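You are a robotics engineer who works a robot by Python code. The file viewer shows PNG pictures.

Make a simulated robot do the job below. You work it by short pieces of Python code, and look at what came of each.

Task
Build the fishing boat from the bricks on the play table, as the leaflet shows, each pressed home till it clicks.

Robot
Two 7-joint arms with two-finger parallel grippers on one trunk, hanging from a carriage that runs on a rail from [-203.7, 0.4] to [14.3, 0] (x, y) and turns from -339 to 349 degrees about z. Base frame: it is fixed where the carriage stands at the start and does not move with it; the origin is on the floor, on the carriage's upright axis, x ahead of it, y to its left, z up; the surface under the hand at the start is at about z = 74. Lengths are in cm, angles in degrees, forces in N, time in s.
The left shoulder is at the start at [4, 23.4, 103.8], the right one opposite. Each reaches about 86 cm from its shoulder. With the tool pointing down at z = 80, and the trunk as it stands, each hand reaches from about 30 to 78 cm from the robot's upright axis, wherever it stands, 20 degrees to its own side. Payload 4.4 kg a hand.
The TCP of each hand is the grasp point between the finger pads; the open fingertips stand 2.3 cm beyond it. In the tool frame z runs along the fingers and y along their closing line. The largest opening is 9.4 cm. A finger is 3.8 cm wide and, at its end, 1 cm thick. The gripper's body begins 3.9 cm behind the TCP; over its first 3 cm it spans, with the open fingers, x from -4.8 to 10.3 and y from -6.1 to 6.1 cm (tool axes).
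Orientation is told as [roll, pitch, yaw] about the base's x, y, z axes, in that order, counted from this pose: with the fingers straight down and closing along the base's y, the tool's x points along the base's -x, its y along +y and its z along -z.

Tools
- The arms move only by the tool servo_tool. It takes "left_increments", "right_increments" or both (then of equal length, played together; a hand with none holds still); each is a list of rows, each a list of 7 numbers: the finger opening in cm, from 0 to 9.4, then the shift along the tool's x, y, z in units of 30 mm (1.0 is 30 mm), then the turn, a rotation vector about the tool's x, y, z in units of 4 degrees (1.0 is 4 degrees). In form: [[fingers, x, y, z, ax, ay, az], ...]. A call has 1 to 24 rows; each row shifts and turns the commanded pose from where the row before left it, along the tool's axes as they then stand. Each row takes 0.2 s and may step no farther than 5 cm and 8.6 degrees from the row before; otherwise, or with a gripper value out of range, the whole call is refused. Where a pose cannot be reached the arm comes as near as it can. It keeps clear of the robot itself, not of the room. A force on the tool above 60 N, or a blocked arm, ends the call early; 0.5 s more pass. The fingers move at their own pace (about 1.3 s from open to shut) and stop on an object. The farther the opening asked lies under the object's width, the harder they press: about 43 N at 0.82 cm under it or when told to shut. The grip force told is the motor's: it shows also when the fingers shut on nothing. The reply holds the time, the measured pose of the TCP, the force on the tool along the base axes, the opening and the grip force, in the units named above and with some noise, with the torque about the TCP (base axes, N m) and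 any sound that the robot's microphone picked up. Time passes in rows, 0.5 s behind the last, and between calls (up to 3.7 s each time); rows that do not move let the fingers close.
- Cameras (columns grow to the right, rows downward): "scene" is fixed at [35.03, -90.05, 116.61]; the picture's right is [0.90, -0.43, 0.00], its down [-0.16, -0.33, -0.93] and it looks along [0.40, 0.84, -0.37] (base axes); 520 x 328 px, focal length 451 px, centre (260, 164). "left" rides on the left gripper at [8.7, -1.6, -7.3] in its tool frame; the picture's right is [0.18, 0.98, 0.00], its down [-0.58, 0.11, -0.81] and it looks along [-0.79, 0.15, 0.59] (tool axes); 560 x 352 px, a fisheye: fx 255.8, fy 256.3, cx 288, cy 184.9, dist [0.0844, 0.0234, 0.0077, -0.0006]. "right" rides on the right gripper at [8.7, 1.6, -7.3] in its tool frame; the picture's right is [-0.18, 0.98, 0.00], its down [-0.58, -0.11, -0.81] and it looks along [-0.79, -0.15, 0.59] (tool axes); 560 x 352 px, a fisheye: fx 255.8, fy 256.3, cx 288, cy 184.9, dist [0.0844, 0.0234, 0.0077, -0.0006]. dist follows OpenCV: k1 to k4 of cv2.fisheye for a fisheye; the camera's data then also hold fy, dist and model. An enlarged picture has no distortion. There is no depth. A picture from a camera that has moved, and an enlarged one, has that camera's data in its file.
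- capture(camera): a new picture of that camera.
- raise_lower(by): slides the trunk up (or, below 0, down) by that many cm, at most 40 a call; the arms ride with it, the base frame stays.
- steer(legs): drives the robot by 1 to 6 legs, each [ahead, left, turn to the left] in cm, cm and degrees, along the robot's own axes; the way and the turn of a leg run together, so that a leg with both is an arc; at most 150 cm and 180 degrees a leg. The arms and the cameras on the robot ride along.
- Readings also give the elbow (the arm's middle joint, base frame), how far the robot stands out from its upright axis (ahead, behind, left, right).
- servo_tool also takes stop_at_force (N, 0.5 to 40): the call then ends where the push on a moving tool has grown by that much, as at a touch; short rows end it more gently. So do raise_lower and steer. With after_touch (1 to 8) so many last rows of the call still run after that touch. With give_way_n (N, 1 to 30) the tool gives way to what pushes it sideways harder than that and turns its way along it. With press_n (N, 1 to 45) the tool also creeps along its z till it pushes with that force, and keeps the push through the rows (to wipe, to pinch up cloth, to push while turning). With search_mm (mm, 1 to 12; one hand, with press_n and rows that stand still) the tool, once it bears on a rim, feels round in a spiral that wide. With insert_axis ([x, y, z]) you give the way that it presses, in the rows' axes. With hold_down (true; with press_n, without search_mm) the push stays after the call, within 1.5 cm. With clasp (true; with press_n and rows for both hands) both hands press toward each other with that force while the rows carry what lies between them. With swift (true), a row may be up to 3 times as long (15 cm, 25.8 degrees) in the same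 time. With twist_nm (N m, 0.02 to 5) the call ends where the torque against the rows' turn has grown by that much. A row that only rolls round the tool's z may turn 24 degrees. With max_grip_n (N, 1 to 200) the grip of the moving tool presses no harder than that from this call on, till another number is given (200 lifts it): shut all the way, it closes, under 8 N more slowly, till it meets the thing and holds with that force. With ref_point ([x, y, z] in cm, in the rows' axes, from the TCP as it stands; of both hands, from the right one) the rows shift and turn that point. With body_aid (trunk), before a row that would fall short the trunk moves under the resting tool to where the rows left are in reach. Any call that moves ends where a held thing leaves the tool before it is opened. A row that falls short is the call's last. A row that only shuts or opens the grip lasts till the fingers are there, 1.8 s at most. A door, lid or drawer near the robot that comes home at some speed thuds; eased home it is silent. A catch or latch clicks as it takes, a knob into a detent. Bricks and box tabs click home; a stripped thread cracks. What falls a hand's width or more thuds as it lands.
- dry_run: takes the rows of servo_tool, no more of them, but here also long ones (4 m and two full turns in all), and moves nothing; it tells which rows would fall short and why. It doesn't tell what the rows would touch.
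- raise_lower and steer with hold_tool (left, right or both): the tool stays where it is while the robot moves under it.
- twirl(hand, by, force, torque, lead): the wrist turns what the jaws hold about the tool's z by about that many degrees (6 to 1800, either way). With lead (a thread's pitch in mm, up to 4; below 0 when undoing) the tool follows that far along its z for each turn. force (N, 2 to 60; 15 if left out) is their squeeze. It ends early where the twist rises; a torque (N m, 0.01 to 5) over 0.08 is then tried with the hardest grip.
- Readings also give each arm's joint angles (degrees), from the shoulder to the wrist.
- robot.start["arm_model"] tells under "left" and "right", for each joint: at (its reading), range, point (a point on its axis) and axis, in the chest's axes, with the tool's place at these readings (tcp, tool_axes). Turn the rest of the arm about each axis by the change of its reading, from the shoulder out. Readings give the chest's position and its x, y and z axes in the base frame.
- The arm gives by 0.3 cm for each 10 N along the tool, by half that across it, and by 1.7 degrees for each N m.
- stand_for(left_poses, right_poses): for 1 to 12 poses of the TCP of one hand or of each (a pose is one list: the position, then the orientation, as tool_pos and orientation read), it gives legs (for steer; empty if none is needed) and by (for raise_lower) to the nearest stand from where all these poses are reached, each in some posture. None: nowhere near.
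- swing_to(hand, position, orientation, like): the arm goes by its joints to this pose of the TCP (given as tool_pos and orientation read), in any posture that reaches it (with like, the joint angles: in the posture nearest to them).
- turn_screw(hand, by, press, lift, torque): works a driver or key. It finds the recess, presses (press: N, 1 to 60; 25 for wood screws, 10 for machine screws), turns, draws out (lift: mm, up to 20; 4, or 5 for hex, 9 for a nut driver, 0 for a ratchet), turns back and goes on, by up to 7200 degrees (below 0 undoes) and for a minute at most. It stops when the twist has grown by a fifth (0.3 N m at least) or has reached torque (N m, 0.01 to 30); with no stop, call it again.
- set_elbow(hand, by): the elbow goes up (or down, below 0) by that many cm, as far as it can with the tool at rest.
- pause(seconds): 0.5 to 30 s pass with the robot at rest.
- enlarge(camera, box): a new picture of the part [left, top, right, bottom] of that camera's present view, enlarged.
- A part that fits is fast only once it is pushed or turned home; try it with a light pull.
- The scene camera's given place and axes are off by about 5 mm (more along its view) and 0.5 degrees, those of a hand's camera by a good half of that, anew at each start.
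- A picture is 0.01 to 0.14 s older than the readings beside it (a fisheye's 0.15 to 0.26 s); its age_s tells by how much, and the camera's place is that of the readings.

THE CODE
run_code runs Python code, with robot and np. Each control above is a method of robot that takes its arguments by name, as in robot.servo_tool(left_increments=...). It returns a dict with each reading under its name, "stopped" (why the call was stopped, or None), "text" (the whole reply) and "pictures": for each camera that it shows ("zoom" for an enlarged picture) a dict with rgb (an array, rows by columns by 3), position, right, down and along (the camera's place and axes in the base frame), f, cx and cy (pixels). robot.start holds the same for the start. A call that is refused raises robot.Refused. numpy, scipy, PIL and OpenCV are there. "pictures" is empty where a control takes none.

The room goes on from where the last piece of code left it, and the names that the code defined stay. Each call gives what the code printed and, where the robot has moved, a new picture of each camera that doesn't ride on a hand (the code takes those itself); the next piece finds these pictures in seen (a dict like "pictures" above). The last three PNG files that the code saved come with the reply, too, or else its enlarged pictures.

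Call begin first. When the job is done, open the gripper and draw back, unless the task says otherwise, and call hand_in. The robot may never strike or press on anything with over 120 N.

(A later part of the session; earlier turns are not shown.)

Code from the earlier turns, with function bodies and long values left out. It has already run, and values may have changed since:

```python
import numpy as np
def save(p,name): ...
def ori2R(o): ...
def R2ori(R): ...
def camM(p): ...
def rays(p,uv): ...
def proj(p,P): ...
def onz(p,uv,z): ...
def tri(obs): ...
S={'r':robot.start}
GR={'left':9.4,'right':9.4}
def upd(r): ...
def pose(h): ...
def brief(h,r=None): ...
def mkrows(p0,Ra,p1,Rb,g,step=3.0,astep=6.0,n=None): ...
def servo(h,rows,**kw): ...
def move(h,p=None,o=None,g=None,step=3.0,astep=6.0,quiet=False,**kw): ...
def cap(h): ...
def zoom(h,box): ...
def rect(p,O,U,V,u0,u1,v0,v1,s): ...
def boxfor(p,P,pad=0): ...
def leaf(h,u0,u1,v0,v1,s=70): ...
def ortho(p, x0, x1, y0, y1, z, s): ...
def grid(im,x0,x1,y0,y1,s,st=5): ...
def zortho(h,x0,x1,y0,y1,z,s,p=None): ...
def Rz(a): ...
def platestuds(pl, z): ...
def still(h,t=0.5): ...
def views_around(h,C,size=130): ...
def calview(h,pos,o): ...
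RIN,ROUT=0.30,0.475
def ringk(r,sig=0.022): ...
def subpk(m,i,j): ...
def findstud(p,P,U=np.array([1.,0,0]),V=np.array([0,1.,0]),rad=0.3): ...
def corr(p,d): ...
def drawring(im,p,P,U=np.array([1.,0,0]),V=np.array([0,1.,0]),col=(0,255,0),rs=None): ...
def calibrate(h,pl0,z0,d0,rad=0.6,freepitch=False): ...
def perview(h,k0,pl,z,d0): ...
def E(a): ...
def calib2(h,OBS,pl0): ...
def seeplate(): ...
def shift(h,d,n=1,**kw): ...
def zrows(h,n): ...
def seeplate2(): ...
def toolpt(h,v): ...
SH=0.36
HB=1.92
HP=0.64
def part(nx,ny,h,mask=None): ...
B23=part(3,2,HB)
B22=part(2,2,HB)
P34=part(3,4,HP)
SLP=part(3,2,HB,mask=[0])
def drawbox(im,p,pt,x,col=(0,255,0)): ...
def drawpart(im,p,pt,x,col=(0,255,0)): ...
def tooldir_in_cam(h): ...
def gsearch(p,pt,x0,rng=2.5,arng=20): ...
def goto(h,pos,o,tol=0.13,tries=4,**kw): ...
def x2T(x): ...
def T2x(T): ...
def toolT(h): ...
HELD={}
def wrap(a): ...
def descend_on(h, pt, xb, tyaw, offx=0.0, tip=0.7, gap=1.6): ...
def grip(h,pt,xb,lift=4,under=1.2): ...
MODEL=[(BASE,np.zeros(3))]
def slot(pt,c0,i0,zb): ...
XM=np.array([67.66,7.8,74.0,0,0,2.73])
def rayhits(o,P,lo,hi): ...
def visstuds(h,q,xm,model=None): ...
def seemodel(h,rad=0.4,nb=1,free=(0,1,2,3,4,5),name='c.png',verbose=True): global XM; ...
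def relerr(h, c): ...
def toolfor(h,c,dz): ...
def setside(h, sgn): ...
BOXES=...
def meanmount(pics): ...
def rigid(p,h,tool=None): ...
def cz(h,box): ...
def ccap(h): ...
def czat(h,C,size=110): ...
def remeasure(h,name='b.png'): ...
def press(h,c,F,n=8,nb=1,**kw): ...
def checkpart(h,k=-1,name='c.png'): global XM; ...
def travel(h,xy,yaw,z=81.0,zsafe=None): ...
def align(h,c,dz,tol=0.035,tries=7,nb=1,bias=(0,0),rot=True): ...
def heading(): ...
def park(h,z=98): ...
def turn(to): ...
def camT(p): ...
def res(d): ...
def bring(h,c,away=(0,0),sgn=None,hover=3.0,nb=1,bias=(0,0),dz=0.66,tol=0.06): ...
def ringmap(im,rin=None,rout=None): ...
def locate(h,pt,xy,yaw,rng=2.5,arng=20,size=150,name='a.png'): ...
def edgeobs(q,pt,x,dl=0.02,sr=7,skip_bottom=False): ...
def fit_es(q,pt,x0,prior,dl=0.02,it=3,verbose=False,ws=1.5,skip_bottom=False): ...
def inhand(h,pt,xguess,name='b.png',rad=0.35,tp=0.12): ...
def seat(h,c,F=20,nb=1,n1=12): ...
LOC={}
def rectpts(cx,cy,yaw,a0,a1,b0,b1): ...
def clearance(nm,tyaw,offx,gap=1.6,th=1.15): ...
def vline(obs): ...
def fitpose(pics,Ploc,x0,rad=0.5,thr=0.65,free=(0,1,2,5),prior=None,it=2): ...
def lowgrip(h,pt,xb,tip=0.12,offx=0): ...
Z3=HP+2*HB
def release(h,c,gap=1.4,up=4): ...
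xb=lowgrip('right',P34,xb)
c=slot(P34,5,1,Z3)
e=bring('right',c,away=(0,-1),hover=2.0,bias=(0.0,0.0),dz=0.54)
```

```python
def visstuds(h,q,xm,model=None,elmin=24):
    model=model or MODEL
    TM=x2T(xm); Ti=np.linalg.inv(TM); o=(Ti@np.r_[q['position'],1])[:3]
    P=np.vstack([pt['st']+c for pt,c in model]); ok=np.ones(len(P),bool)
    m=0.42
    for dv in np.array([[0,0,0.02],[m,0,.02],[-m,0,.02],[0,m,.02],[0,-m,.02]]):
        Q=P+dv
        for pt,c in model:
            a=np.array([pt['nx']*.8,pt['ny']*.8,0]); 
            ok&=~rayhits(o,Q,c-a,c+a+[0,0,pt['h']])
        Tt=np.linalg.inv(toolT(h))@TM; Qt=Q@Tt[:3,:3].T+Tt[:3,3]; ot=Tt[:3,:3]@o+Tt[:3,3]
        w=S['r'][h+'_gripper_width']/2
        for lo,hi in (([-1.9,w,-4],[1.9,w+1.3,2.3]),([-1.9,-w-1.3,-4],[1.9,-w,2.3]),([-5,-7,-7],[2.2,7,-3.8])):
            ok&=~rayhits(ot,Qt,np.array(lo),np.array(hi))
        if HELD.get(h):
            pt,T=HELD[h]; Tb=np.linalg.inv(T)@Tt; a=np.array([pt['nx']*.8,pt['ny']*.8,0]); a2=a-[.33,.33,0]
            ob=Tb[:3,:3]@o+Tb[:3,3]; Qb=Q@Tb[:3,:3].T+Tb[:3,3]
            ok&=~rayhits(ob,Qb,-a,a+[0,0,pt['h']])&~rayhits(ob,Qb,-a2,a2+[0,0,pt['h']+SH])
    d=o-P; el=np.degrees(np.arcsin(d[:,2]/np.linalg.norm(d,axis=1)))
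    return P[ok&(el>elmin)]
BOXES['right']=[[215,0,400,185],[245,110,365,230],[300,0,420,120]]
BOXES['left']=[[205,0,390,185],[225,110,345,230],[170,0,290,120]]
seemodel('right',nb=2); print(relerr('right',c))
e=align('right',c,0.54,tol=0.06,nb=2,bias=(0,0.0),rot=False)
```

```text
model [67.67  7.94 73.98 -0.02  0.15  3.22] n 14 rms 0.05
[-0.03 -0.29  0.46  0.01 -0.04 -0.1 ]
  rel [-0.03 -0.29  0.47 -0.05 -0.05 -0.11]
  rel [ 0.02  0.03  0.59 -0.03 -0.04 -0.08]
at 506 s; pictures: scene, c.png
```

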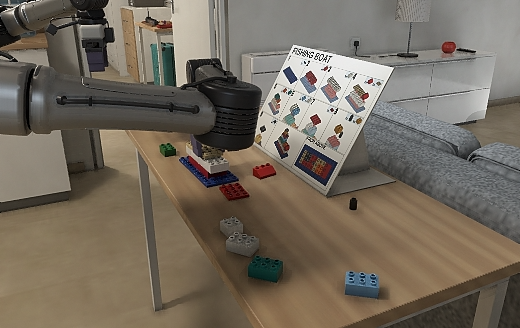

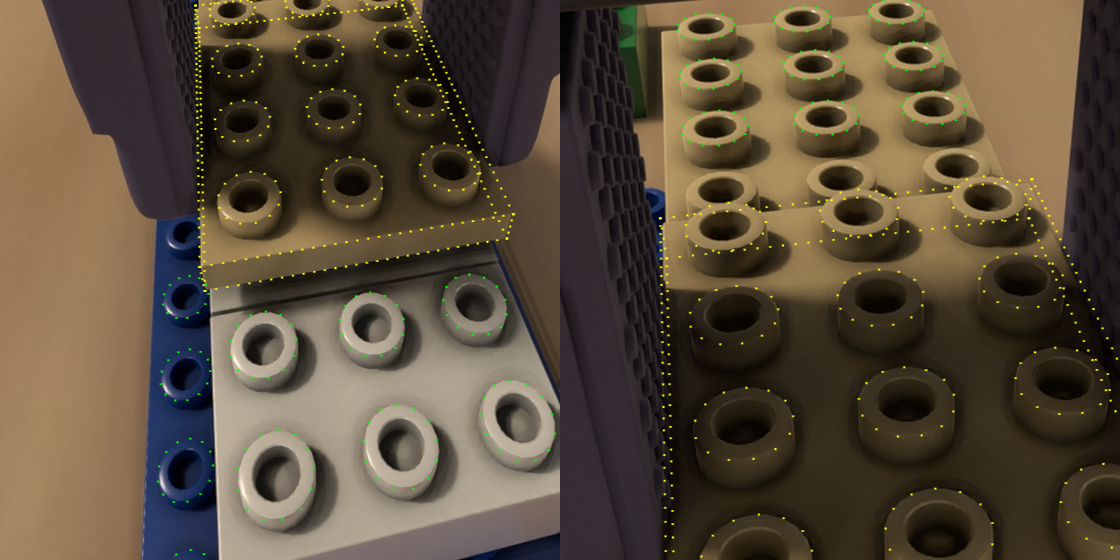

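```python
brief('right')
def levelres(h,boxes):
    pics=[cz(h,b) for b in boxes]; P=visstuds(h,pics[0],XM); R=E(XM[3:]); ims=[]
    for q in pics:
        im=q['rgb'].copy()
        for Q in P:
            W=R@Q+XM[:3]; f=findstud(q,W,R[:,0],R[:,1],0.35)
            if f: print(Q,'off',R.T@(f[2]-W),'s %.2f'%f[1]); drawring(im,q,W,rs=(RIN,ROUT))
        ims.append(np.rot90(im,2))
    save(np.hstack(ims),'a.png')
levelres('right',[[310,0,410,100],[215,0,400,185]])
```

```text
right t 505.9 pos [67.82, 6.41, 81.49] ori [-0.6, -0.1, 92.7] F [0.2, 0.5, -0.1] T [0.02, 0.0, 0.0] w 4.64 gf 42.8 stop None
[-3.2 -2.4  1. ] off [-0.01 -0.    0.  ] s 0.77
[-3.2 -4.   1. ] off [-0.  0.  0.] s 0.78
[-3.2 -5.6  1. ] off [-0.    0.01  0.  ] s 0.78
[-1.6  -5.6   4.84] off [-0.01 -0.01 -0.  ] s 0.85
[-3.2 -2.4  1. ] off [-0. -0.  0.] s 0.77
[-3.2 -4.   1. ] off [-0.  0. -0.] s 0.77
[-3.2 -5.6  1. ] off [-0.  0. -0.] s 0.77
[-1.6  -5.6   4.84] off [-0.   -0.01 -0.  ] s 0.86
[ 0.   -5.6   4.84] off [-0.01 -0.    0.  ] s 0.89
[ 1.6  -5.6   4.84] off [ 0.  0. -0.] s 0.88
[-1.6  -7.2   4.84] off [ 0.01 -0.01 -0.  ] s 0.84
[ 0.   -7.2   4.84] off [0. 0. 0.] s 0.87
[ 1.6  -7.2   4.84] off [0.   0.01 0.  ] s 0.86
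at 506 s; pictures: a.png
```

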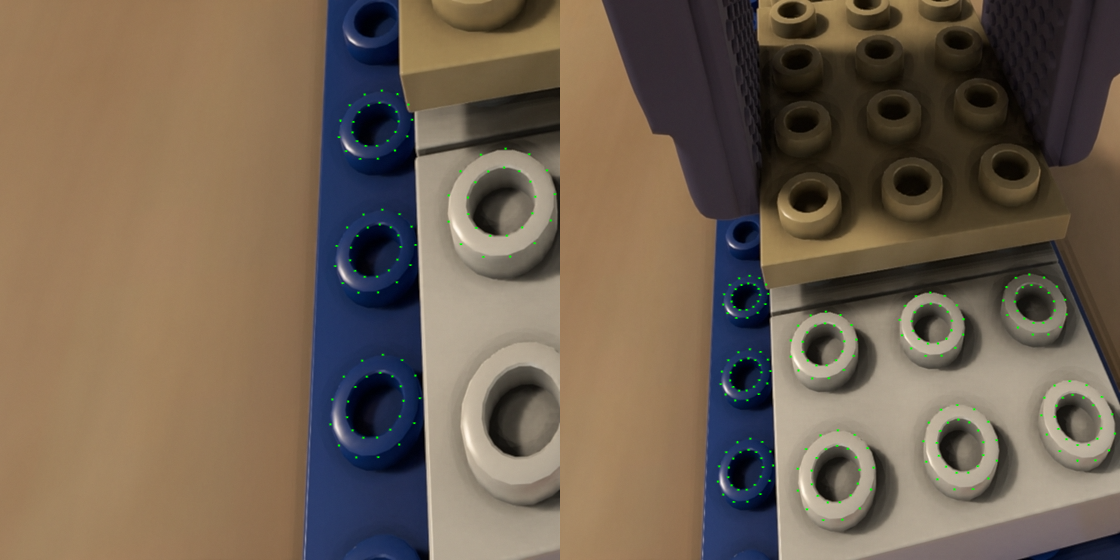

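```python
ok=seat('right',c,F=36,nb=2); print(ok)
if ok:
    release('right',c); checkpart('right',name='d.png')
    travel('right',[78.5,-1.5],98,z=81.5)
    xb=locate('right',SLP,[79.5,-1.0],8,size=150)
```

```text
right t 508.4 pos [67.92, 6.36, 81.27] ori [-0.5, -0.2, 92.8] F [-0.6, 0.4, 5.4] T [-0.01, 0.06, 0.07] w 4.64 gf 43.5 stop None
    ["right joints allow a turn about the tool's z of: [190.0, -160.0]"]
in hand: pos in tool [-0.03  0.05  2.41] world [67.89  6.4  78.86  0.13  0.15  3.23] n 12 rms 0.05
model [67.79  7.97 74.07  0.1  -0.01  3.15] n 15 rms 0.06
  after 5 N rel [0.01 0.04 0.31 0.03 0.16 0.08]
right t 510.6 pos [67.97, 6.37, 80.83] ori [-0.5, -0.2, 92.8] F [-8.8, -5.0, 34.4] T [-0.11, 0.22, 0.05] w 4.64 gf 43.3 stop None
    ["right joints allow a turn about the tool's z of: [190.0, -160.0]", 'heard: click']
in hand: pos in tool [-0.03  0.05  2.41] world [67.94  6.4  78.42  0.16  0.24  3.24] n 12 rms 0.05
model [67.84  7.95 73.99 -0.05 -0.01  3.12] n 14 rms 0.04
  after 36 N rel [ 0.02  0.04 -0.04  0.21  0.25  0.12]
True
eased [-0.4, 0.8, 2.2]
right t 513.7 pos [67.81, 6.46, 80.79] ori [-0.6, 0.0, 92.7] F [0.5, -0.2, -0.4] T [0.03, 0.02, 0.04] w 6.18 gf 0.1 stop None
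    ["right joints allow a turn about the tool's z of: [190.0, -160.0]"]
right t 515.2 pos [68.02, 6.44, 84.58] ori [-0.6, 0.0, 92.7] F [-0.5, -0.5, -0.6] T [-0.01, -0.02, 0.0] w 6.18 gf 0.1 stop None
model [67.83  8.08 73.88 -0.17  0.05  3.03] 31 0.04  part off by [ 0.   -0.02  0.01 -0.   -0.    0.07] 12 0.05
at [78.65, -1.55, 81.65] [-0.1, 0.0, 97.9] elbow [59.94, -28.68, 98.53]
located [79.18 -0.85 74.12  0.    0.   11.3 ] score 0.86 n 3/3 rms 0.01
at 519 s; pictures: scene, c.png, d.png, a.png
```

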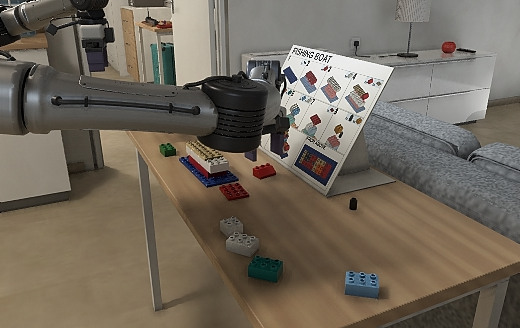

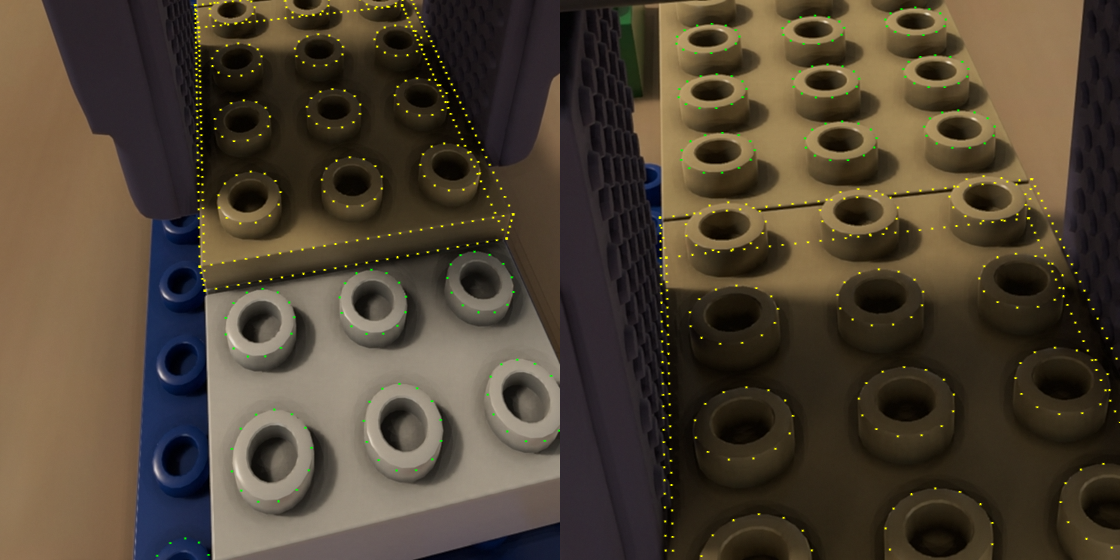

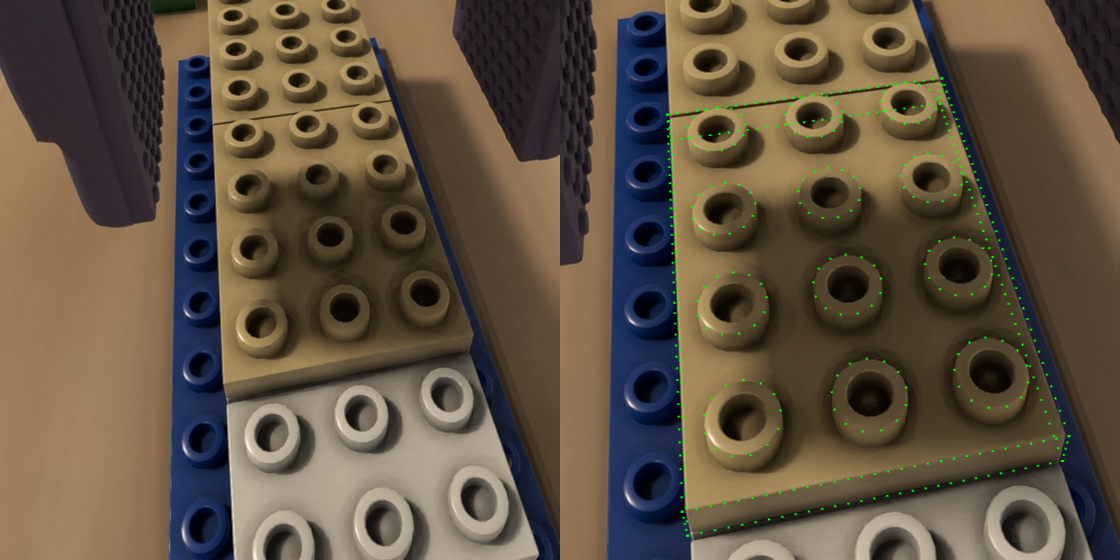

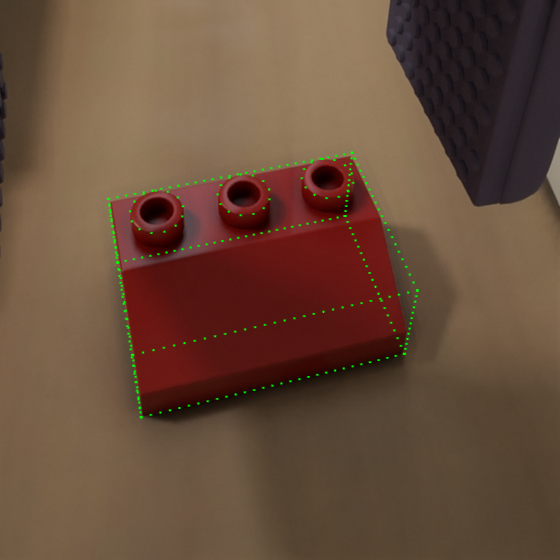

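```python
xb=descend_on('right',SLP,xb,101.3,offx=0.4,tip=0.82,gap=1.4)
x=grip('right',SLP,xb)
t,R=pose('right'); move('right',t+[-2,0,4],R,quiet=True)
c=slot(SLP,9,1,Z3)
e=bring('right',c,away=(0,-1),hover=2.0,bias=(0.0,0.02),dz=0.54,nb=2)
```

```text
located [79.05 -0.69 73.92  0.    0.   11.31] score 0.81 n 3/3 rms 0.02
located [79.11 -0.88 74.02  0.    0.   11.22] score 0.83 n 3/3 rms 0.00
  err in tool [-0.   -0.13 -0.05] yaw -0.2
right t 525.2 pos [78.91, -0.49, 77.03] ori [0.2, 0.3, 101.3] F [-0.9, -1.0, -0.3] T [0.01, 0.02, -0.02] w 4.63 gf 42.4 stop None
    ["right joints allow a turn about the tool's z of: [220.0, -130.0]"]
right t 526.8 pos [78.85, -0.44, 81.07] ori [0.2, 0.3, 101.3] F [-0.7, -0.3, -0.9] T [0.02, -0.01, -0.02] w 4.63 gf 42.8 stop None
in hand: pos in tool [0.38 0.03 3.04] world [78.89 -0.83 78.03 -0.    0.   11.38] n 3 rms 0.00
hover [68.21  1.89 83.42] [ 0.25  0.47 92.96]
at [68.37, 1.93, 83.56] [-0.1, 0.1, 93.1] elbow [59.88, -29.57, 98.62]
in hand: pos in tool [0.42 0.04 3.  ] world [68.36  1.5  80.56  0.2  -0.29  3.13] n 3 rms 0.03
  rel [ 0.14 -0.15  1.95  0.27 -0.26 -0.  ]
  rel [ 0.01 -0.21  1.95  0.29 -0.31 -0.01]
  rel [ 0.01 -0.22  1.95  0.29 -0.31 -0.  ]
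  rel [ 0.01 -0.3   0.61  0.28 -0.27  0.01]
  rel [ 0.   -0.3   0.6   0.35 -0.31 -0.  ]
  rel [-0.03  0.03  0.52  0.34 -0.3  -0.02]
at 533 s; pictures: scene, a.png, b.png, c.png
```

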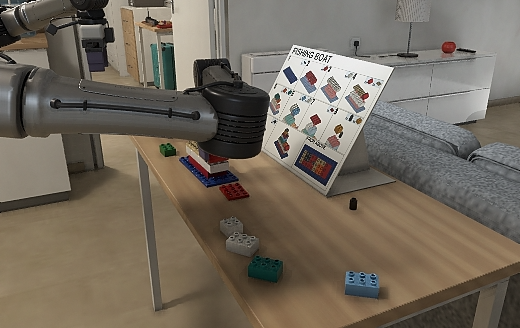

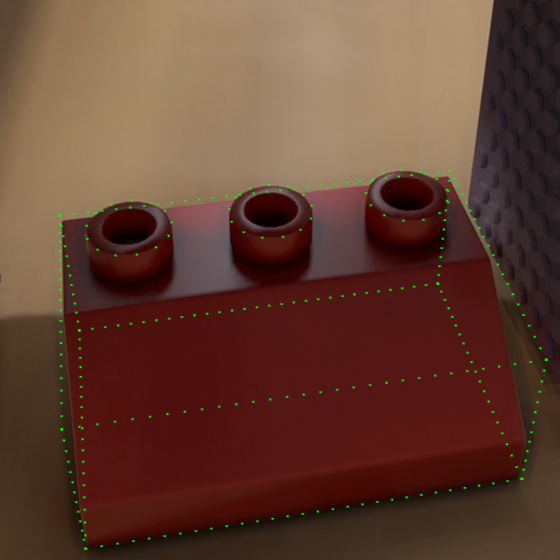

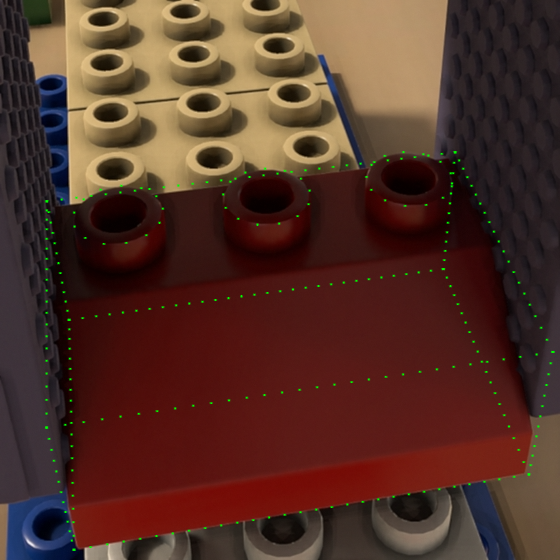

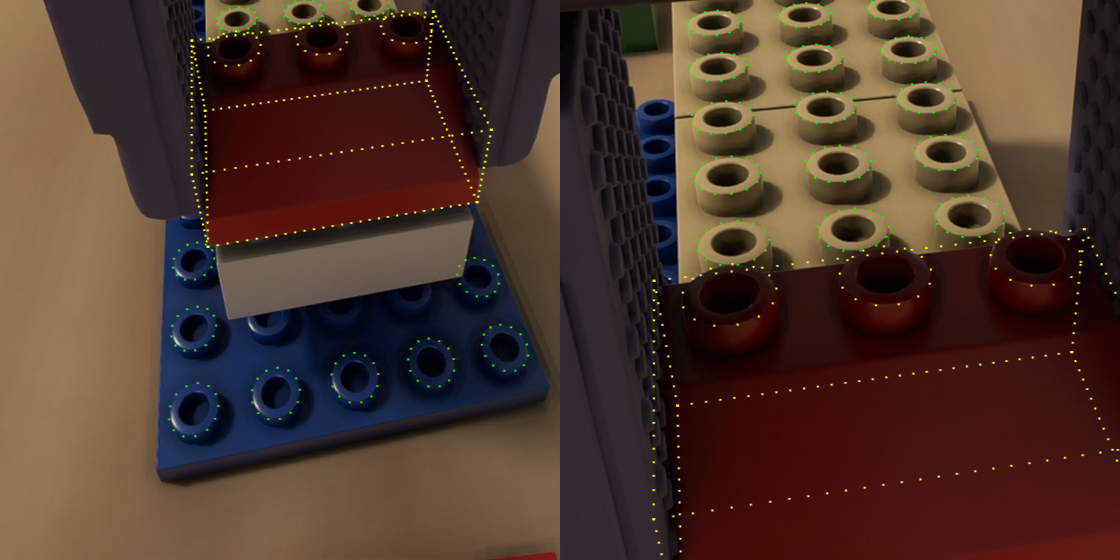

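```python
ok=seat('right',c,F=19,nb=2); print(ok)
if ok:
    release('right',c); checkpart('right',name='d.png')
    travel('right',[61.95,-36.36],44.7,z=81.5)
    LOC['t1']=(B23,locate('right',B23,[61.95,-36.36],134.7)); print(clearance('t1',44.7,0),clearance('t1',44.7,0.42))
```

```text
right t 536.0 pos [68.06, 2.17, 81.84] ori [0.0, 0.1, 93.1] F [-2.0, -0.5, 5.1] T [-0.02, 0.01, -0.01] w 4.63 gf 43.3 stop None
    ["right joints allow a turn about the tool's z of: [190.0, -160.0]"]
in hand: pos in tool [0.39 0.03 3.03] world [68.05  1.78 78.81  0.2  -0.18  3.27] n 3 rms 0.02
model [67.69  8.08 74.07 -0.14  0.06  2.93] n 20 rms 0.04
  after 5 N rel [ 0.03  0.07  0.24  0.34 -0.24  0.34]
right t 538.2 pos [68.18, 2.15, 81.52] ori [0.1, 0.1, 93.1] F [-5.9, -2.5, 20.3] T [-0.18, 0.23, -0.01] w 4.63 gf 42.6 stop None
    ["right joints allow a turn about the tool's z of: [190.0, -160.0]", 'heard: click']
in hand: pos in tool [0.4  0.04 3.02] world [68.16  1.75 78.5   0.2  -0.07  3.14] n 3 rms 0.01
model [67.8   8.07 74.07 -0.09  0.03  2.92] n 19 rms 0.04
  after 19 N rel [ 0.03  0.06 -0.06  0.29 -0.1   0.22]
True
eased [0.0, -0.8, 0.2]
right t 541.4 pos [68.16, 2.13, 81.53] ori [-0.2, -0.3, 93.1] F [0.8, -0.2, -0.2] T [0.01, 0.01, 0.0] w 6.23 gf 0.1 stop None
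    ["right joints allow a turn about the tool's z of: [190.0, -160.0]"]
right t 543.0 pos [68.16, 2.06, 85.5] ori [-0.1, -0.3, 93.1] F [-1.0, -0.1, -0.9] T [0.03, 0.03, 0.0] w 6.23 gf 0.1 stop None
model [67.77  8.03 74.04 -0.22  0.23  2.9 ] 32 0.05  part off by [ 0.02 -0.   -0.05 -0.   -0.    0.62] 3 0.01
at [61.9, -36.45, 81.47] [0.0, 0.0, 44.5] elbow [36.89, -56.57, 103.34]
located [ 61.89 -36.45  73.99   0.     0.   134.3 ] score 0.84 n 6/6 rms 0.03
{'w4': 1.76} {'w4': 1.34}
at 548 s; pictures: scene, c.png, d.png, a.png
```

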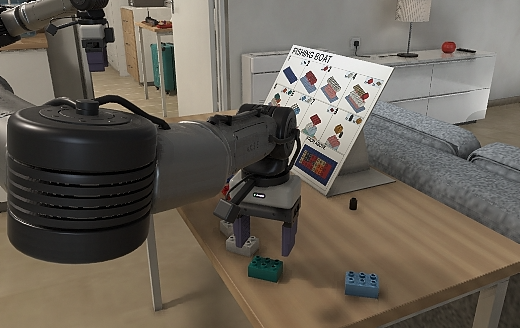

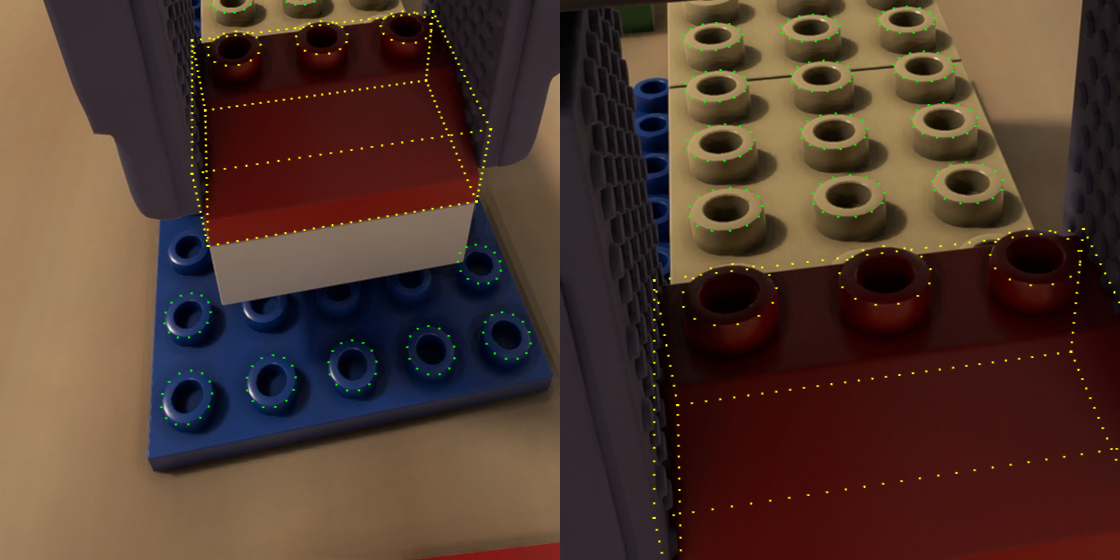

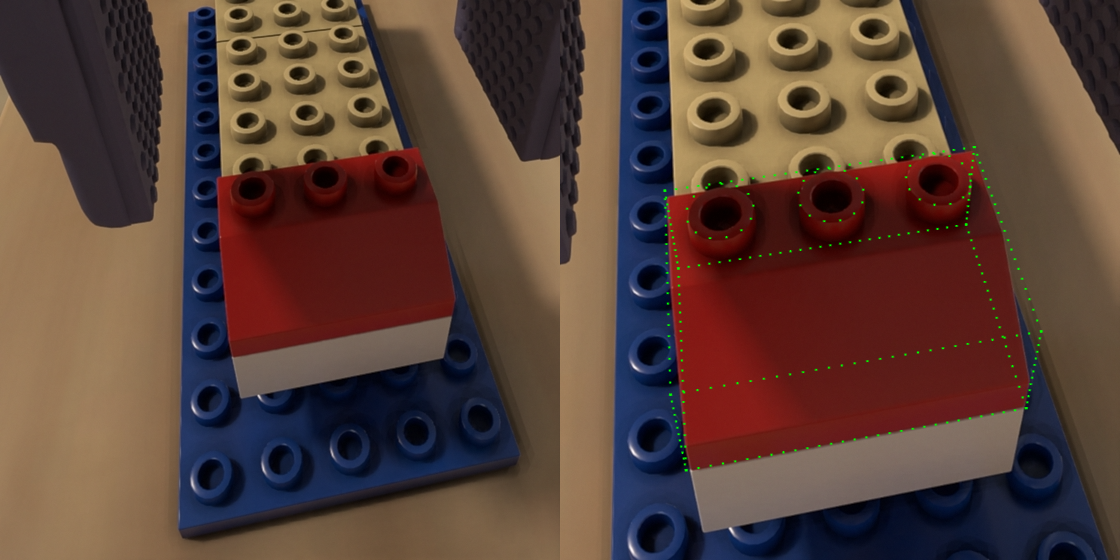

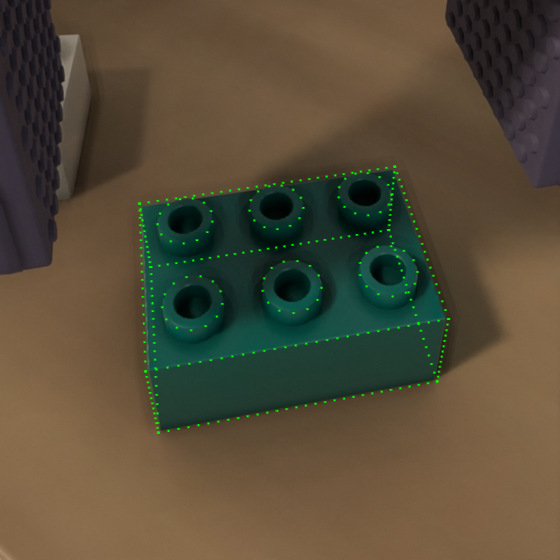

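```python
xb=descend_on('right',B23,LOC['t1'][1],44.5,offx=0)
x=grip('right',B23,xb); LOC.pop('t1')
Z4=Z3+HP
c=slot(B23,4,1,Z4)
e=bring('right',c,hover=2.0,bias=(0.0,0.03),nb=2)
if np.hypot(e[0],e[1]-0.03)<0.08:
    ok=seat('right',c,F=20,nb=2); print(ok)
    if ok: release('right',c); checkpart('right',name='d.png')
```

```text
located [ 61.9  -36.36  73.99   0.     0.   134.54] score 0.82 n 6/6 rms 0.03
located [ 61.95 -36.42  74.03   0.     0.   134.67] score 0.77 n 6/6 rms 0.03
  err in tool [ 0.02  0.06 -0.06] yaw 0.1
right t 553.3 pos [62.01, -36.45, 76.91] ori [-0.1, 0.1, 44.6] F [-0.8, 0.2, 0.2] T [0.01, 0.02, -0.01] w 4.64 gf 43.3 stop None
    ["right joints allow a turn about the tool's z of: [170.0, -170.0]"]
right t 554.8 pos [62.05, -36.61, 80.96] ori [-0.1, 0.1, 44.6] F [-0.6, -0.4, -1.2] T [-0.03, -0.01, -0.01] w 4.63 gf 42.9 stop None
in hand: pos in tool [0.02 0.04 2.89] world [ 62.   -36.6   78.07   0.03  -0.04 135.25] n 6 rms 0.03
hover [67.76  9.7  84.04] [ 0.08  0.3  92.24]
at [67.85, 9.64, 84.19] [-0.2, 0.0, 92.1] elbow [60.92, -22.07, 98.7]
in hand: pos in tool [0.01 0.04 2.9 ] world [67.82  9.63 81.29  0.06 -0.07  2.76] n 6 rms 0.01
  rel [ 0.    0.03  2.13  0.17 -0.32 -0.12]
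  rel [ 0.    0.03  2.13  0.17 -0.32 -0.13]
  rel [ 0.03  0.04  0.59  0.1  -0.19 -0.15]
right t 565.0 pos [67.85, 9.77, 82.43] ori [-0.2, 0.0, 92.1] F [-1.7, -0.9, 4.1] T [-0.02, 0.03, 0.0] w 4.63 gf 43.0 stop None
    ["right joints allow a turn about the tool's z of: [190.0, -160.0]"]
in hand: pos in tool [0.01 0.05 2.89] world [67.82  9.75 79.54  0.07 -0.04  2.7 ] n 6 rms 0.03
model [67.89  8.14 74.1   0.09 -0.07  2.77] n 11 rms 0.06
  after 5 N rel [ 0.01  0.02  0.32 -0.02  0.03 -0.07]
right t 567.2 pos [67.9, 9.74, 81.99] ori [-0.1, 0.0, 92.1] F [-4.6, -3.3, 19.7] T [-0.1, 0.15, -0.01] w 4.63 gf 42.6 stop None
    ["right joints allow a turn about the tool's z of: [190.0, -160.0]", 'heard: click']
in hand: pos in tool [0.01 0.05 2.9 ] world [67.86  9.73 79.09  0.03  0.05  2.8 ] n 6 rms 0.01
model [67.93  8.11 73.98  0.04 -0.04  2.74] n 11 rms 0.05
  after 20 N rel [ 0.01  0.02 -0.01 -0.01  0.1   0.05]
True
eased [0.5, -0.6, 2.4]
right t 570.5 pos [67.82, 9.66, 81.96] ori [-0.1, 0.0, 92.1] F [-0.6, -0.3, 0.1] T [-0.02, -0.02, 0.0] w 6.23 gf 0.2 stop None
    ["right joints allow a turn about the tool's z of: [190.0, -160.0]"]
right t 572.1 pos [67.77, 9.68, 86.08] ori [-0.1, 0.0, 92.1] F [0.3, -0.1, -0.2] T [0.02, 0.04, -0.01] w 6.23 gf 0.0 stop None
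model [67.8   8.   74.13 -0.14  0.11  2.68] 27 0.06  part off by [ 0.01  0.01 -0.03 -0.   -0.    0.13] 6 0.02
at 572 s; pictures: scene, b.png, c.png, d.png
```

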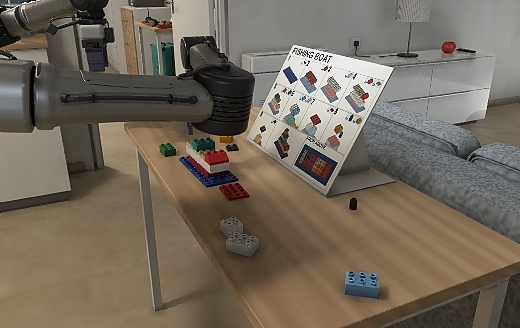

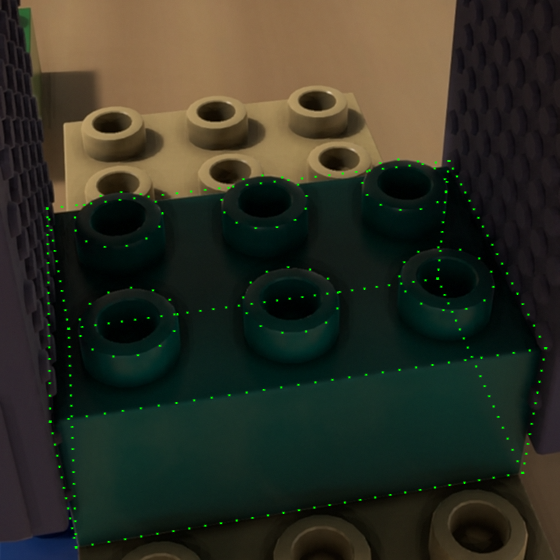

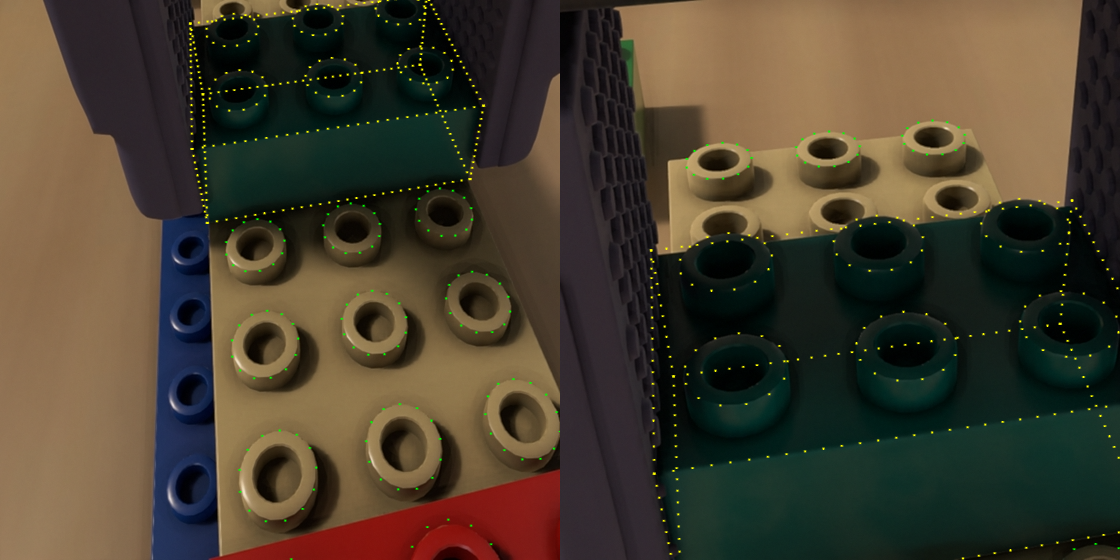

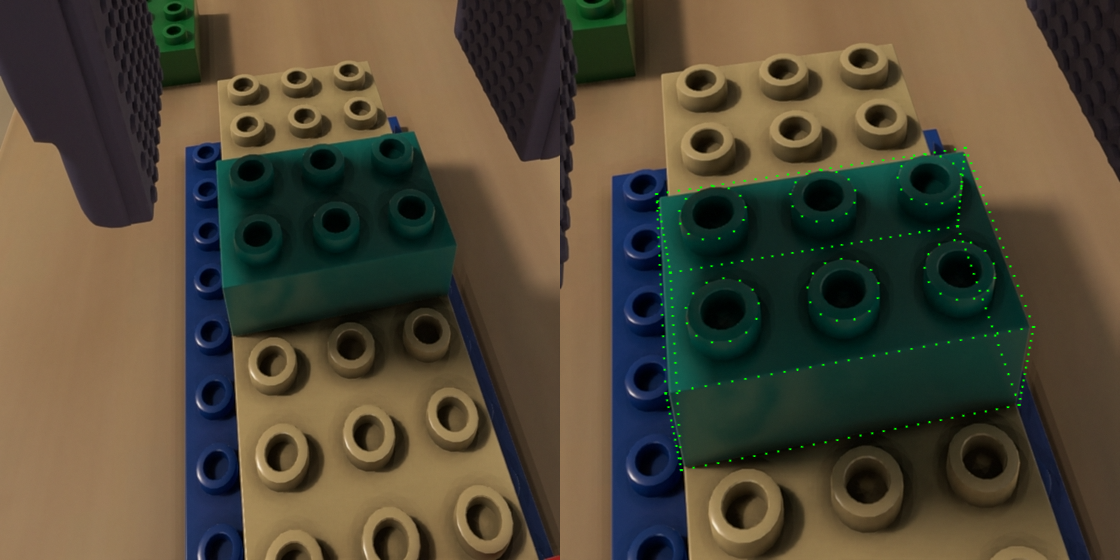

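```python
park('right'); turn(-22)
GR['left']=6.6
travel('left',[84,41],-86.4,z=84); move('left',[87.6,41.3,81.5],[0,0,-86.4],quiet=True); still('left')
xb=locate('left',B23,[87.85,41.26],3.6)
xb=descend_on('left',B23,xb,-86.4,offx=-0.42)
x=grip('left',B23,xb)
t,R=pose('left'); move('left',t+[-8,0,3],R,quiet=True)
c=slot(B23,2,1,Z4)
e=bring('left',c,away=(0,1),bias=(0.01,-0.02),nb=2)
```

```text
at [63.14, -14.86, 97.71] [0.1, -0.1, 45.5] elbow [53.28, -44.78, 105.02]
None [13.61, -0.21, -21.8] [13.62, -0.05, 104.27] [64.38, 8.44, 97.92] [44.22, -41.68, 97.77] [58.55, 38.98, 105.52] [18.41, -59.64, 105.36]
at [83.88, 40.95, 84.03] [0.3, 0.1, -86.3] elbow [51.8, 47.19, 100.91]
located [87.78 41.37 74.05  0.    0.    3.65] score 0.85 n 6/6 rms 0.02
located [87.98 41.37 74.05  0.    0.    3.86] score 0.79 n 6/6 rms 0.02
located [87.89 41.26 73.9   0.    0.    3.76] score 0.73 n 6/6 rms 0.03
  err in tool [-0.05 -0.01 -0.12] yaw -0.0
left t 591.9 pos [87.87, 41.73, 76.72] ori [0.2, 0.0, -86.2] F [0.4, -0.2, -0.5] T [-0.01, -0.02, -0.01] w 4.65 gf 43.5 stop None
    ["left joints allow a turn about the tool's z of: [90.0, -250.0]"]
left t 593.5 pos [87.88, 41.86, 80.89] ori [0.2, 0.0, -86.2] F [-0.1, 0.6, -0.6] T [0.02, 0.0, -0.01] w 4.65 gf 43.0 stop None
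in hand: pos in tool [-0.48 -0.04  2.84] world [87.88 41.38 78.05 -0.04 -0.02  4.18] n 6 rms 0.02
hover [67.6  13.52 85.07] [  0.07  -0.1  -87.7 ]
at [67.59, 13.64, 85.02] [0.0, -0.4, -87.5] elbow [54.78, 43.61, 99.07]
in hand: pos in tool [-0.48 -0.04  2.83] world [67.57 13.14 82.19 -0.43  0.16  2.98] n 6 rms 0.02
  rel [ 0.02  0.21  3.   -0.34  0.02  0.12]
  rel [ 0.02  0.21  3.   -0.34  0.02  0.12]
  rel [ 0.03  0.2   0.66 -0.45 -0.    0.11]
  rel [ 0.03  0.2   0.66 -0.45 -0.    0.11]
  rel [-0.01 -0.05  0.65 -0.43  0.04  0.08]
at 604 s; pictures: scene, a.png, b.png, c.png
```

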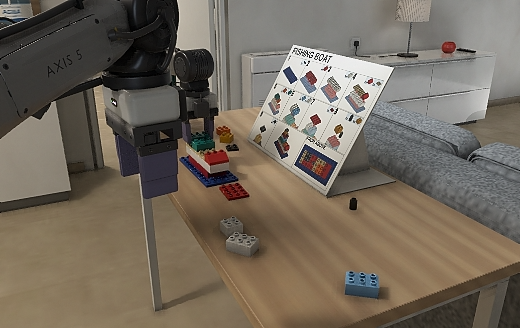

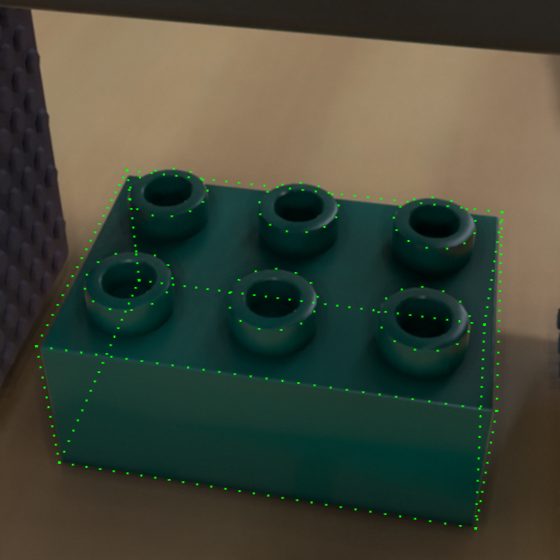

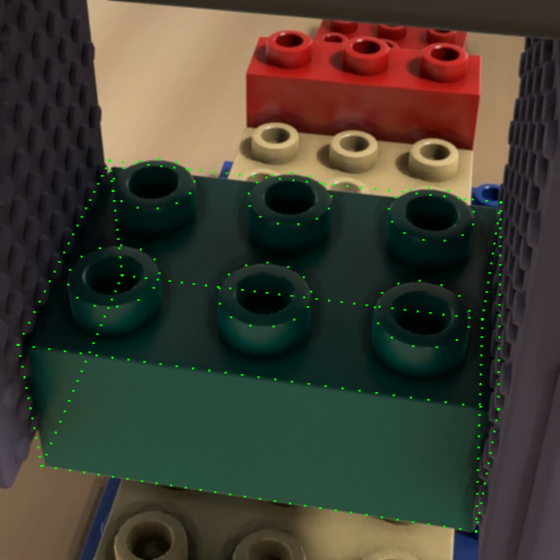

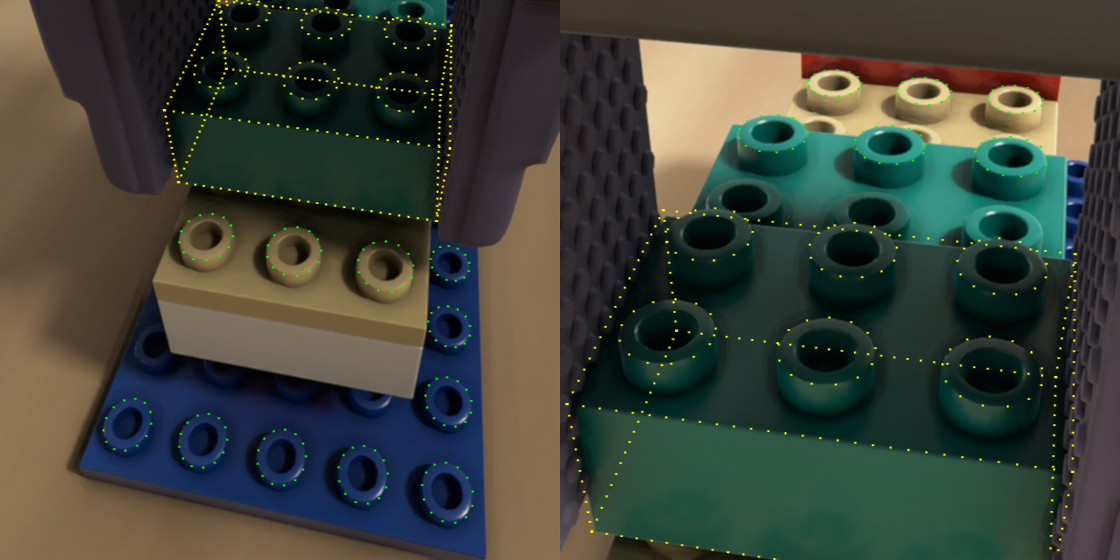

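```python
ok=seat('left',c,F=20,nb=2); print(ok)
if ok:
    release('left',c); checkpart('left',name='d.png')
    travel('left',[81.7,33.2],-81.4,z=81.5)
    xb=locate('left',B22,[81.73,32.83],8.6)
    xb=descend_on('left',B22,xb,-81.4,offx=-0.52,tip=0.75)
    x=grip('left',B22,xb)
    c=slot(B22,7,1,Z4)
    e=bring('left',c,away=(0,1),bias=(0.01,-0.02),nb=2)
```

```text
left t 606.1 pos [67.61, 13.39, 82.38] ori [-0.1, -0.5, -87.6] F [-1.8, 0.4, 4.3] T [0.0, 0.03, 0.08] w 4.65 gf 42.7 stop None
    ["left joints allow a turn about the tool's z of: [150.0, -190.0]"]
in hand: pos in tool [-0.47 -0.04  2.83] world [67.58 12.89 79.56 -0.54  0.24  2.8 ] n 6 rms 0.02
model [67.77  8.13 74.12  0.02  0.26  2.79] n 19 rms 0.06
  after 5 N rel [ 0.02 -0.04  0.32 -0.56 -0.02  0.01]
left t 608.3 pos [67.67, 13.39, 82.0] ori [0.1, -0.7, -87.6] F [-3.7, 1.3, 20.6] T [0.03, 0.17, 0.04] w 4.65 gf 43.3 stop None
    ["left joints allow a turn about the tool's z of: [150.0, -190.0]", 'heard: click']
in hand: pos in tool [-0.48 -0.04  2.83] world [67.65 12.88 79.18 -0.74  0.03  2.82] n 6 rms 0.02
model [67.85  8.12 74.08 -0.13  0.15  2.75] n 15 rms 0.05
  after 20 N rel [ 0.02 -0.05 -0.01 -0.6  -0.12  0.07]
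True
eased [0.7, 0.1, -0.4]
left t 611.4 pos [67.63, 13.37, 82.02] ori [0.4, -0.1, -87.6] F [0.2, 0.5, -0.7] T [0.04, 0.02, 0.0] w 6.22 gf 0.0 stop None
    ["left joints allow a turn about the tool's z of: [150.0, -190.0]"]
left t 612.9 pos [67.55, 13.32, 85.99] ori [0.3, -0.1, -87.6] F [-0.4, 0.7, 0.6] T [0.01, 0.0, 0.01] w 6.22 gf 0.0 stop None
model [67.73  8.11 74.1   0.08  0.21  2.72] 48 0.05  part off by [ 0.01  0.01  0.02  0.   -0.   -0.04] 6 0.02
at [81.75, 33.33, 81.7] [0.3, -0.1, -81.3] elbow [51.75, 47.25, 99.37]
located [81.84 32.95 74.09  0.    0.    8.6 ] score 0.85 n 4/4 rms 0.03
located [81.77 32.97 74.01  0.    0.    8.72] score 0.79 n 4/4 rms 0.02
located [81.84 32.93 73.88  0.    0.    8.54] score 0.73 n 4/4 rms 0.02
  err in tool [-0.01 -0.01  0.  ] yaw 0.1
left t 623.0 pos [81.8, 33.44, 76.88] ori [-0.2, 0.0, -81.5] F [0.1, -0.1, 0.5] T [0.0, -0.01, 0.02] w 3.03 gf 43.0 stop None
    ["left joints allow a turn about the tool's z of: [120.0, -220.0]"]
left t 624.5 pos [81.8, 33.33, 80.98] ori [-0.3, 0.1, -81.5] F [0.0, -0.1, -0.7] T [-0.01, -0.01, 0.0] w 3.02 gf 43.3 stop None
in hand: pos in tool [-0.56 -0.03  3.02] world [81.84 32.78 77.96  0.1   0.18  8.43] n 4 rms 0.04
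hover [67.12  5.64 85.24] [ -0.33   0.08 -87.21]
at [66.76, 5.55, 85.38] [0.1, -0.1, -87.2] elbow [59.07, 36.9, 97.47]
in hand: pos in tool [-0.53 -0.03  2.99] world [66.76  5.02 82.39 -0.1  -0.2   2.99] n 4 rms 0.01
  rel [-0.19  0.13  3.24 -0.15 -0.34  0.28]
  rel [ 0.04  0.19  2.85 -0.11 -0.34  0.31]
  rel [ 0.04  0.19  2.85 -0.11 -0.34  0.32]
  rel [-0.11  0.24  0.71 -0.1  -0.29  0.37]
  rel [-0.11  0.24  0.71 -0.1  -0.29  0.37]
  rel [ 0.03 -0.01  0.72 -0.12 -0.31  0.35]
at 634 s; pictures: scene, a.png, b.png, c.png
```

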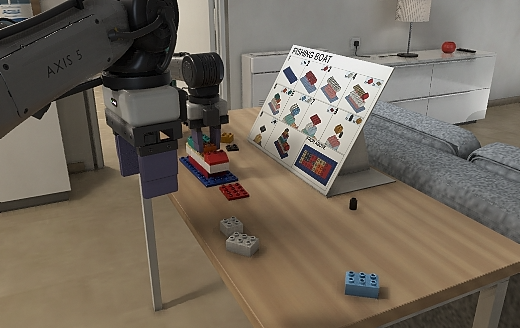

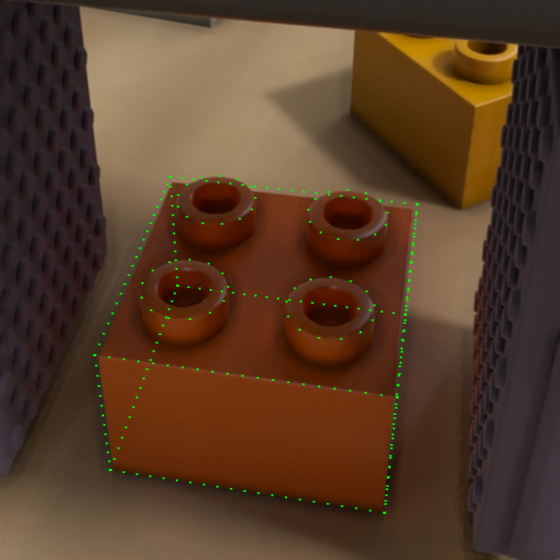

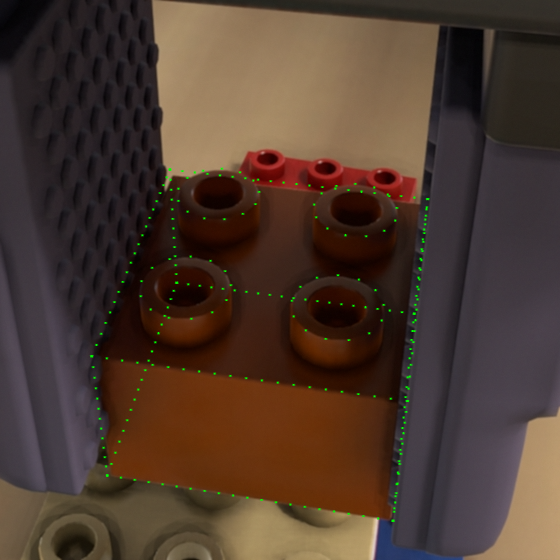

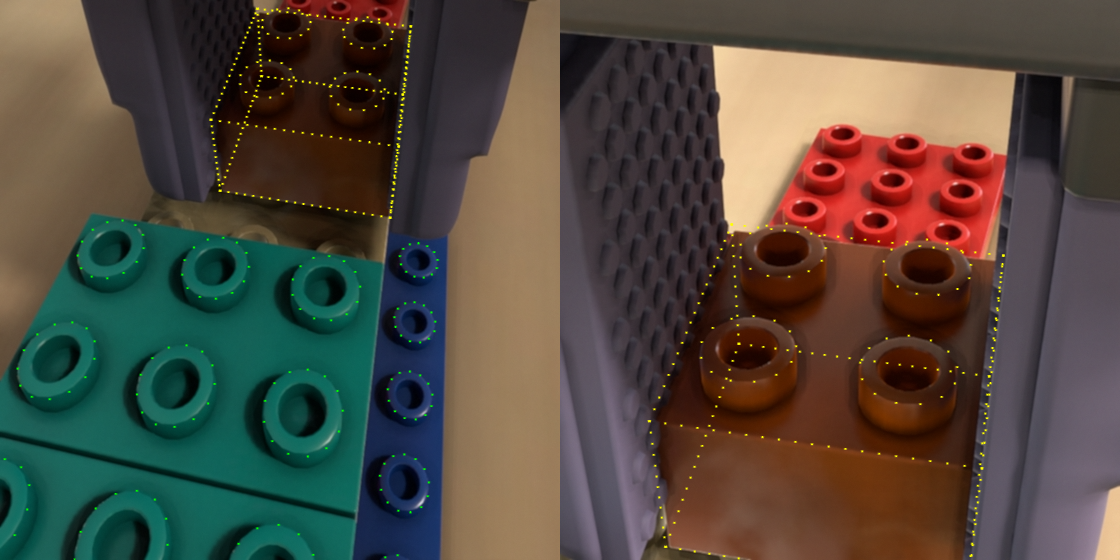

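```python
ok=seat('left',c,F=16,nb=1); print(ok)
if ok:
    release('left',c,gap=1.2); checkpart('left',name='d.png')
    park('left'); turn(15)
    GR['right']=6.4
    travel('right',[61.5,-28.2],38.2,z=81.5)
    LOC['w4']=(B23,locate('right',B23,[61.5,-28.2],128.2)); print(clearance('w4',38.2,-0.42,gap=1.2))
```

```text
left t 636.4 pos [67.13, 5.39, 82.46] ori [0.1, -0.2, -87.3] F [-0.7, 1.0, 4.6] T [-0.03, 0.03, -0.02] w 3.02 gf 42.5 stop None
    ["left joints allow a turn about the tool's z of: [160.0, -180.0]"]
in hand: pos in tool [-0.51 -0.04  2.98] world [67.12  4.86 79.48 -0.22 -0.18  2.92] n 4 rms 0.01
model [67.73  8.1  74.05 -0.01  0.11  2.58] n 9 rms 0.03
  after 5 N rel [ 0.04 -0.    0.31 -0.21 -0.29  0.34]
left t 638.6 pos [67.12, 5.47, 82.05] ori [-0.1, -0.3, -87.3] F [-3.2, 1.1, 15.4] T [0.03, 0.18, 0.01] w 3.02 gf 43.3 stop None
    ["left joints allow a turn about the tool's z of: [160.0, -180.0]", 'heard: click']
in hand: pos in tool [-0.5  -0.04  2.97] world [67.1   4.95 79.08 -0.32  0.04  2.95] n 4 rms 0.02
model [67.7   8.17 73.95 -0.04  0.2   2.61] n 9 rms 0.02
  after 16 N rel [ 0.04  0.    0.01 -0.28 -0.16  0.34]
True
eased [0.4, 0.4, 0.6]
left t 641.7 pos [67.11, 5.46, 82.06] ori [0.0, -0.3, -87.2] F [0.0, -0.3, 0.0] T [0.03, 0.02, -0.01] w 4.41 gf 0.1 stop None
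    ["left joints allow a turn about the tool's z of: [160.0, -180.0]"]
left t 643.3 pos [67.09, 5.48, 86.09] ori [0.0, -0.3, -87.2] F [0.5, 0.7, 0.0] T [-0.01, 0.0, 0.03] w 4.41 gf 0.0 stop None
model [67.71  8.17 74.11  0.1   0.11  2.94] 21 0.11  part off by [ 0.02  0.04  0.    0.   -0.   -0.08] 4 0.04
at [64.55, 8.1, 97.97] [0.0, 0.1, -52.2] elbow [58.73, 38.74, 105.01]
None [13.67, -0.04, 15.2] [13.5, -0.05, 104.07] [49.26, 37.32, 97.97] [63.25, -14.5, 97.8] [25.91, 58.27, 105.11] [53.42, -44.62, 105.25]
at [61.53, -27.93, 81.37] [-0.1, 0.0, 38.4] elbow [42.19, -53.98, 101.35]
located [ 61.43 -28.27  73.96   0.     0.   127.92] score 0.84 n 6/6 rms 0.04
{'w22': 0.73}
at 652 s; pictures: scene, c.png, d.png, a.png
```

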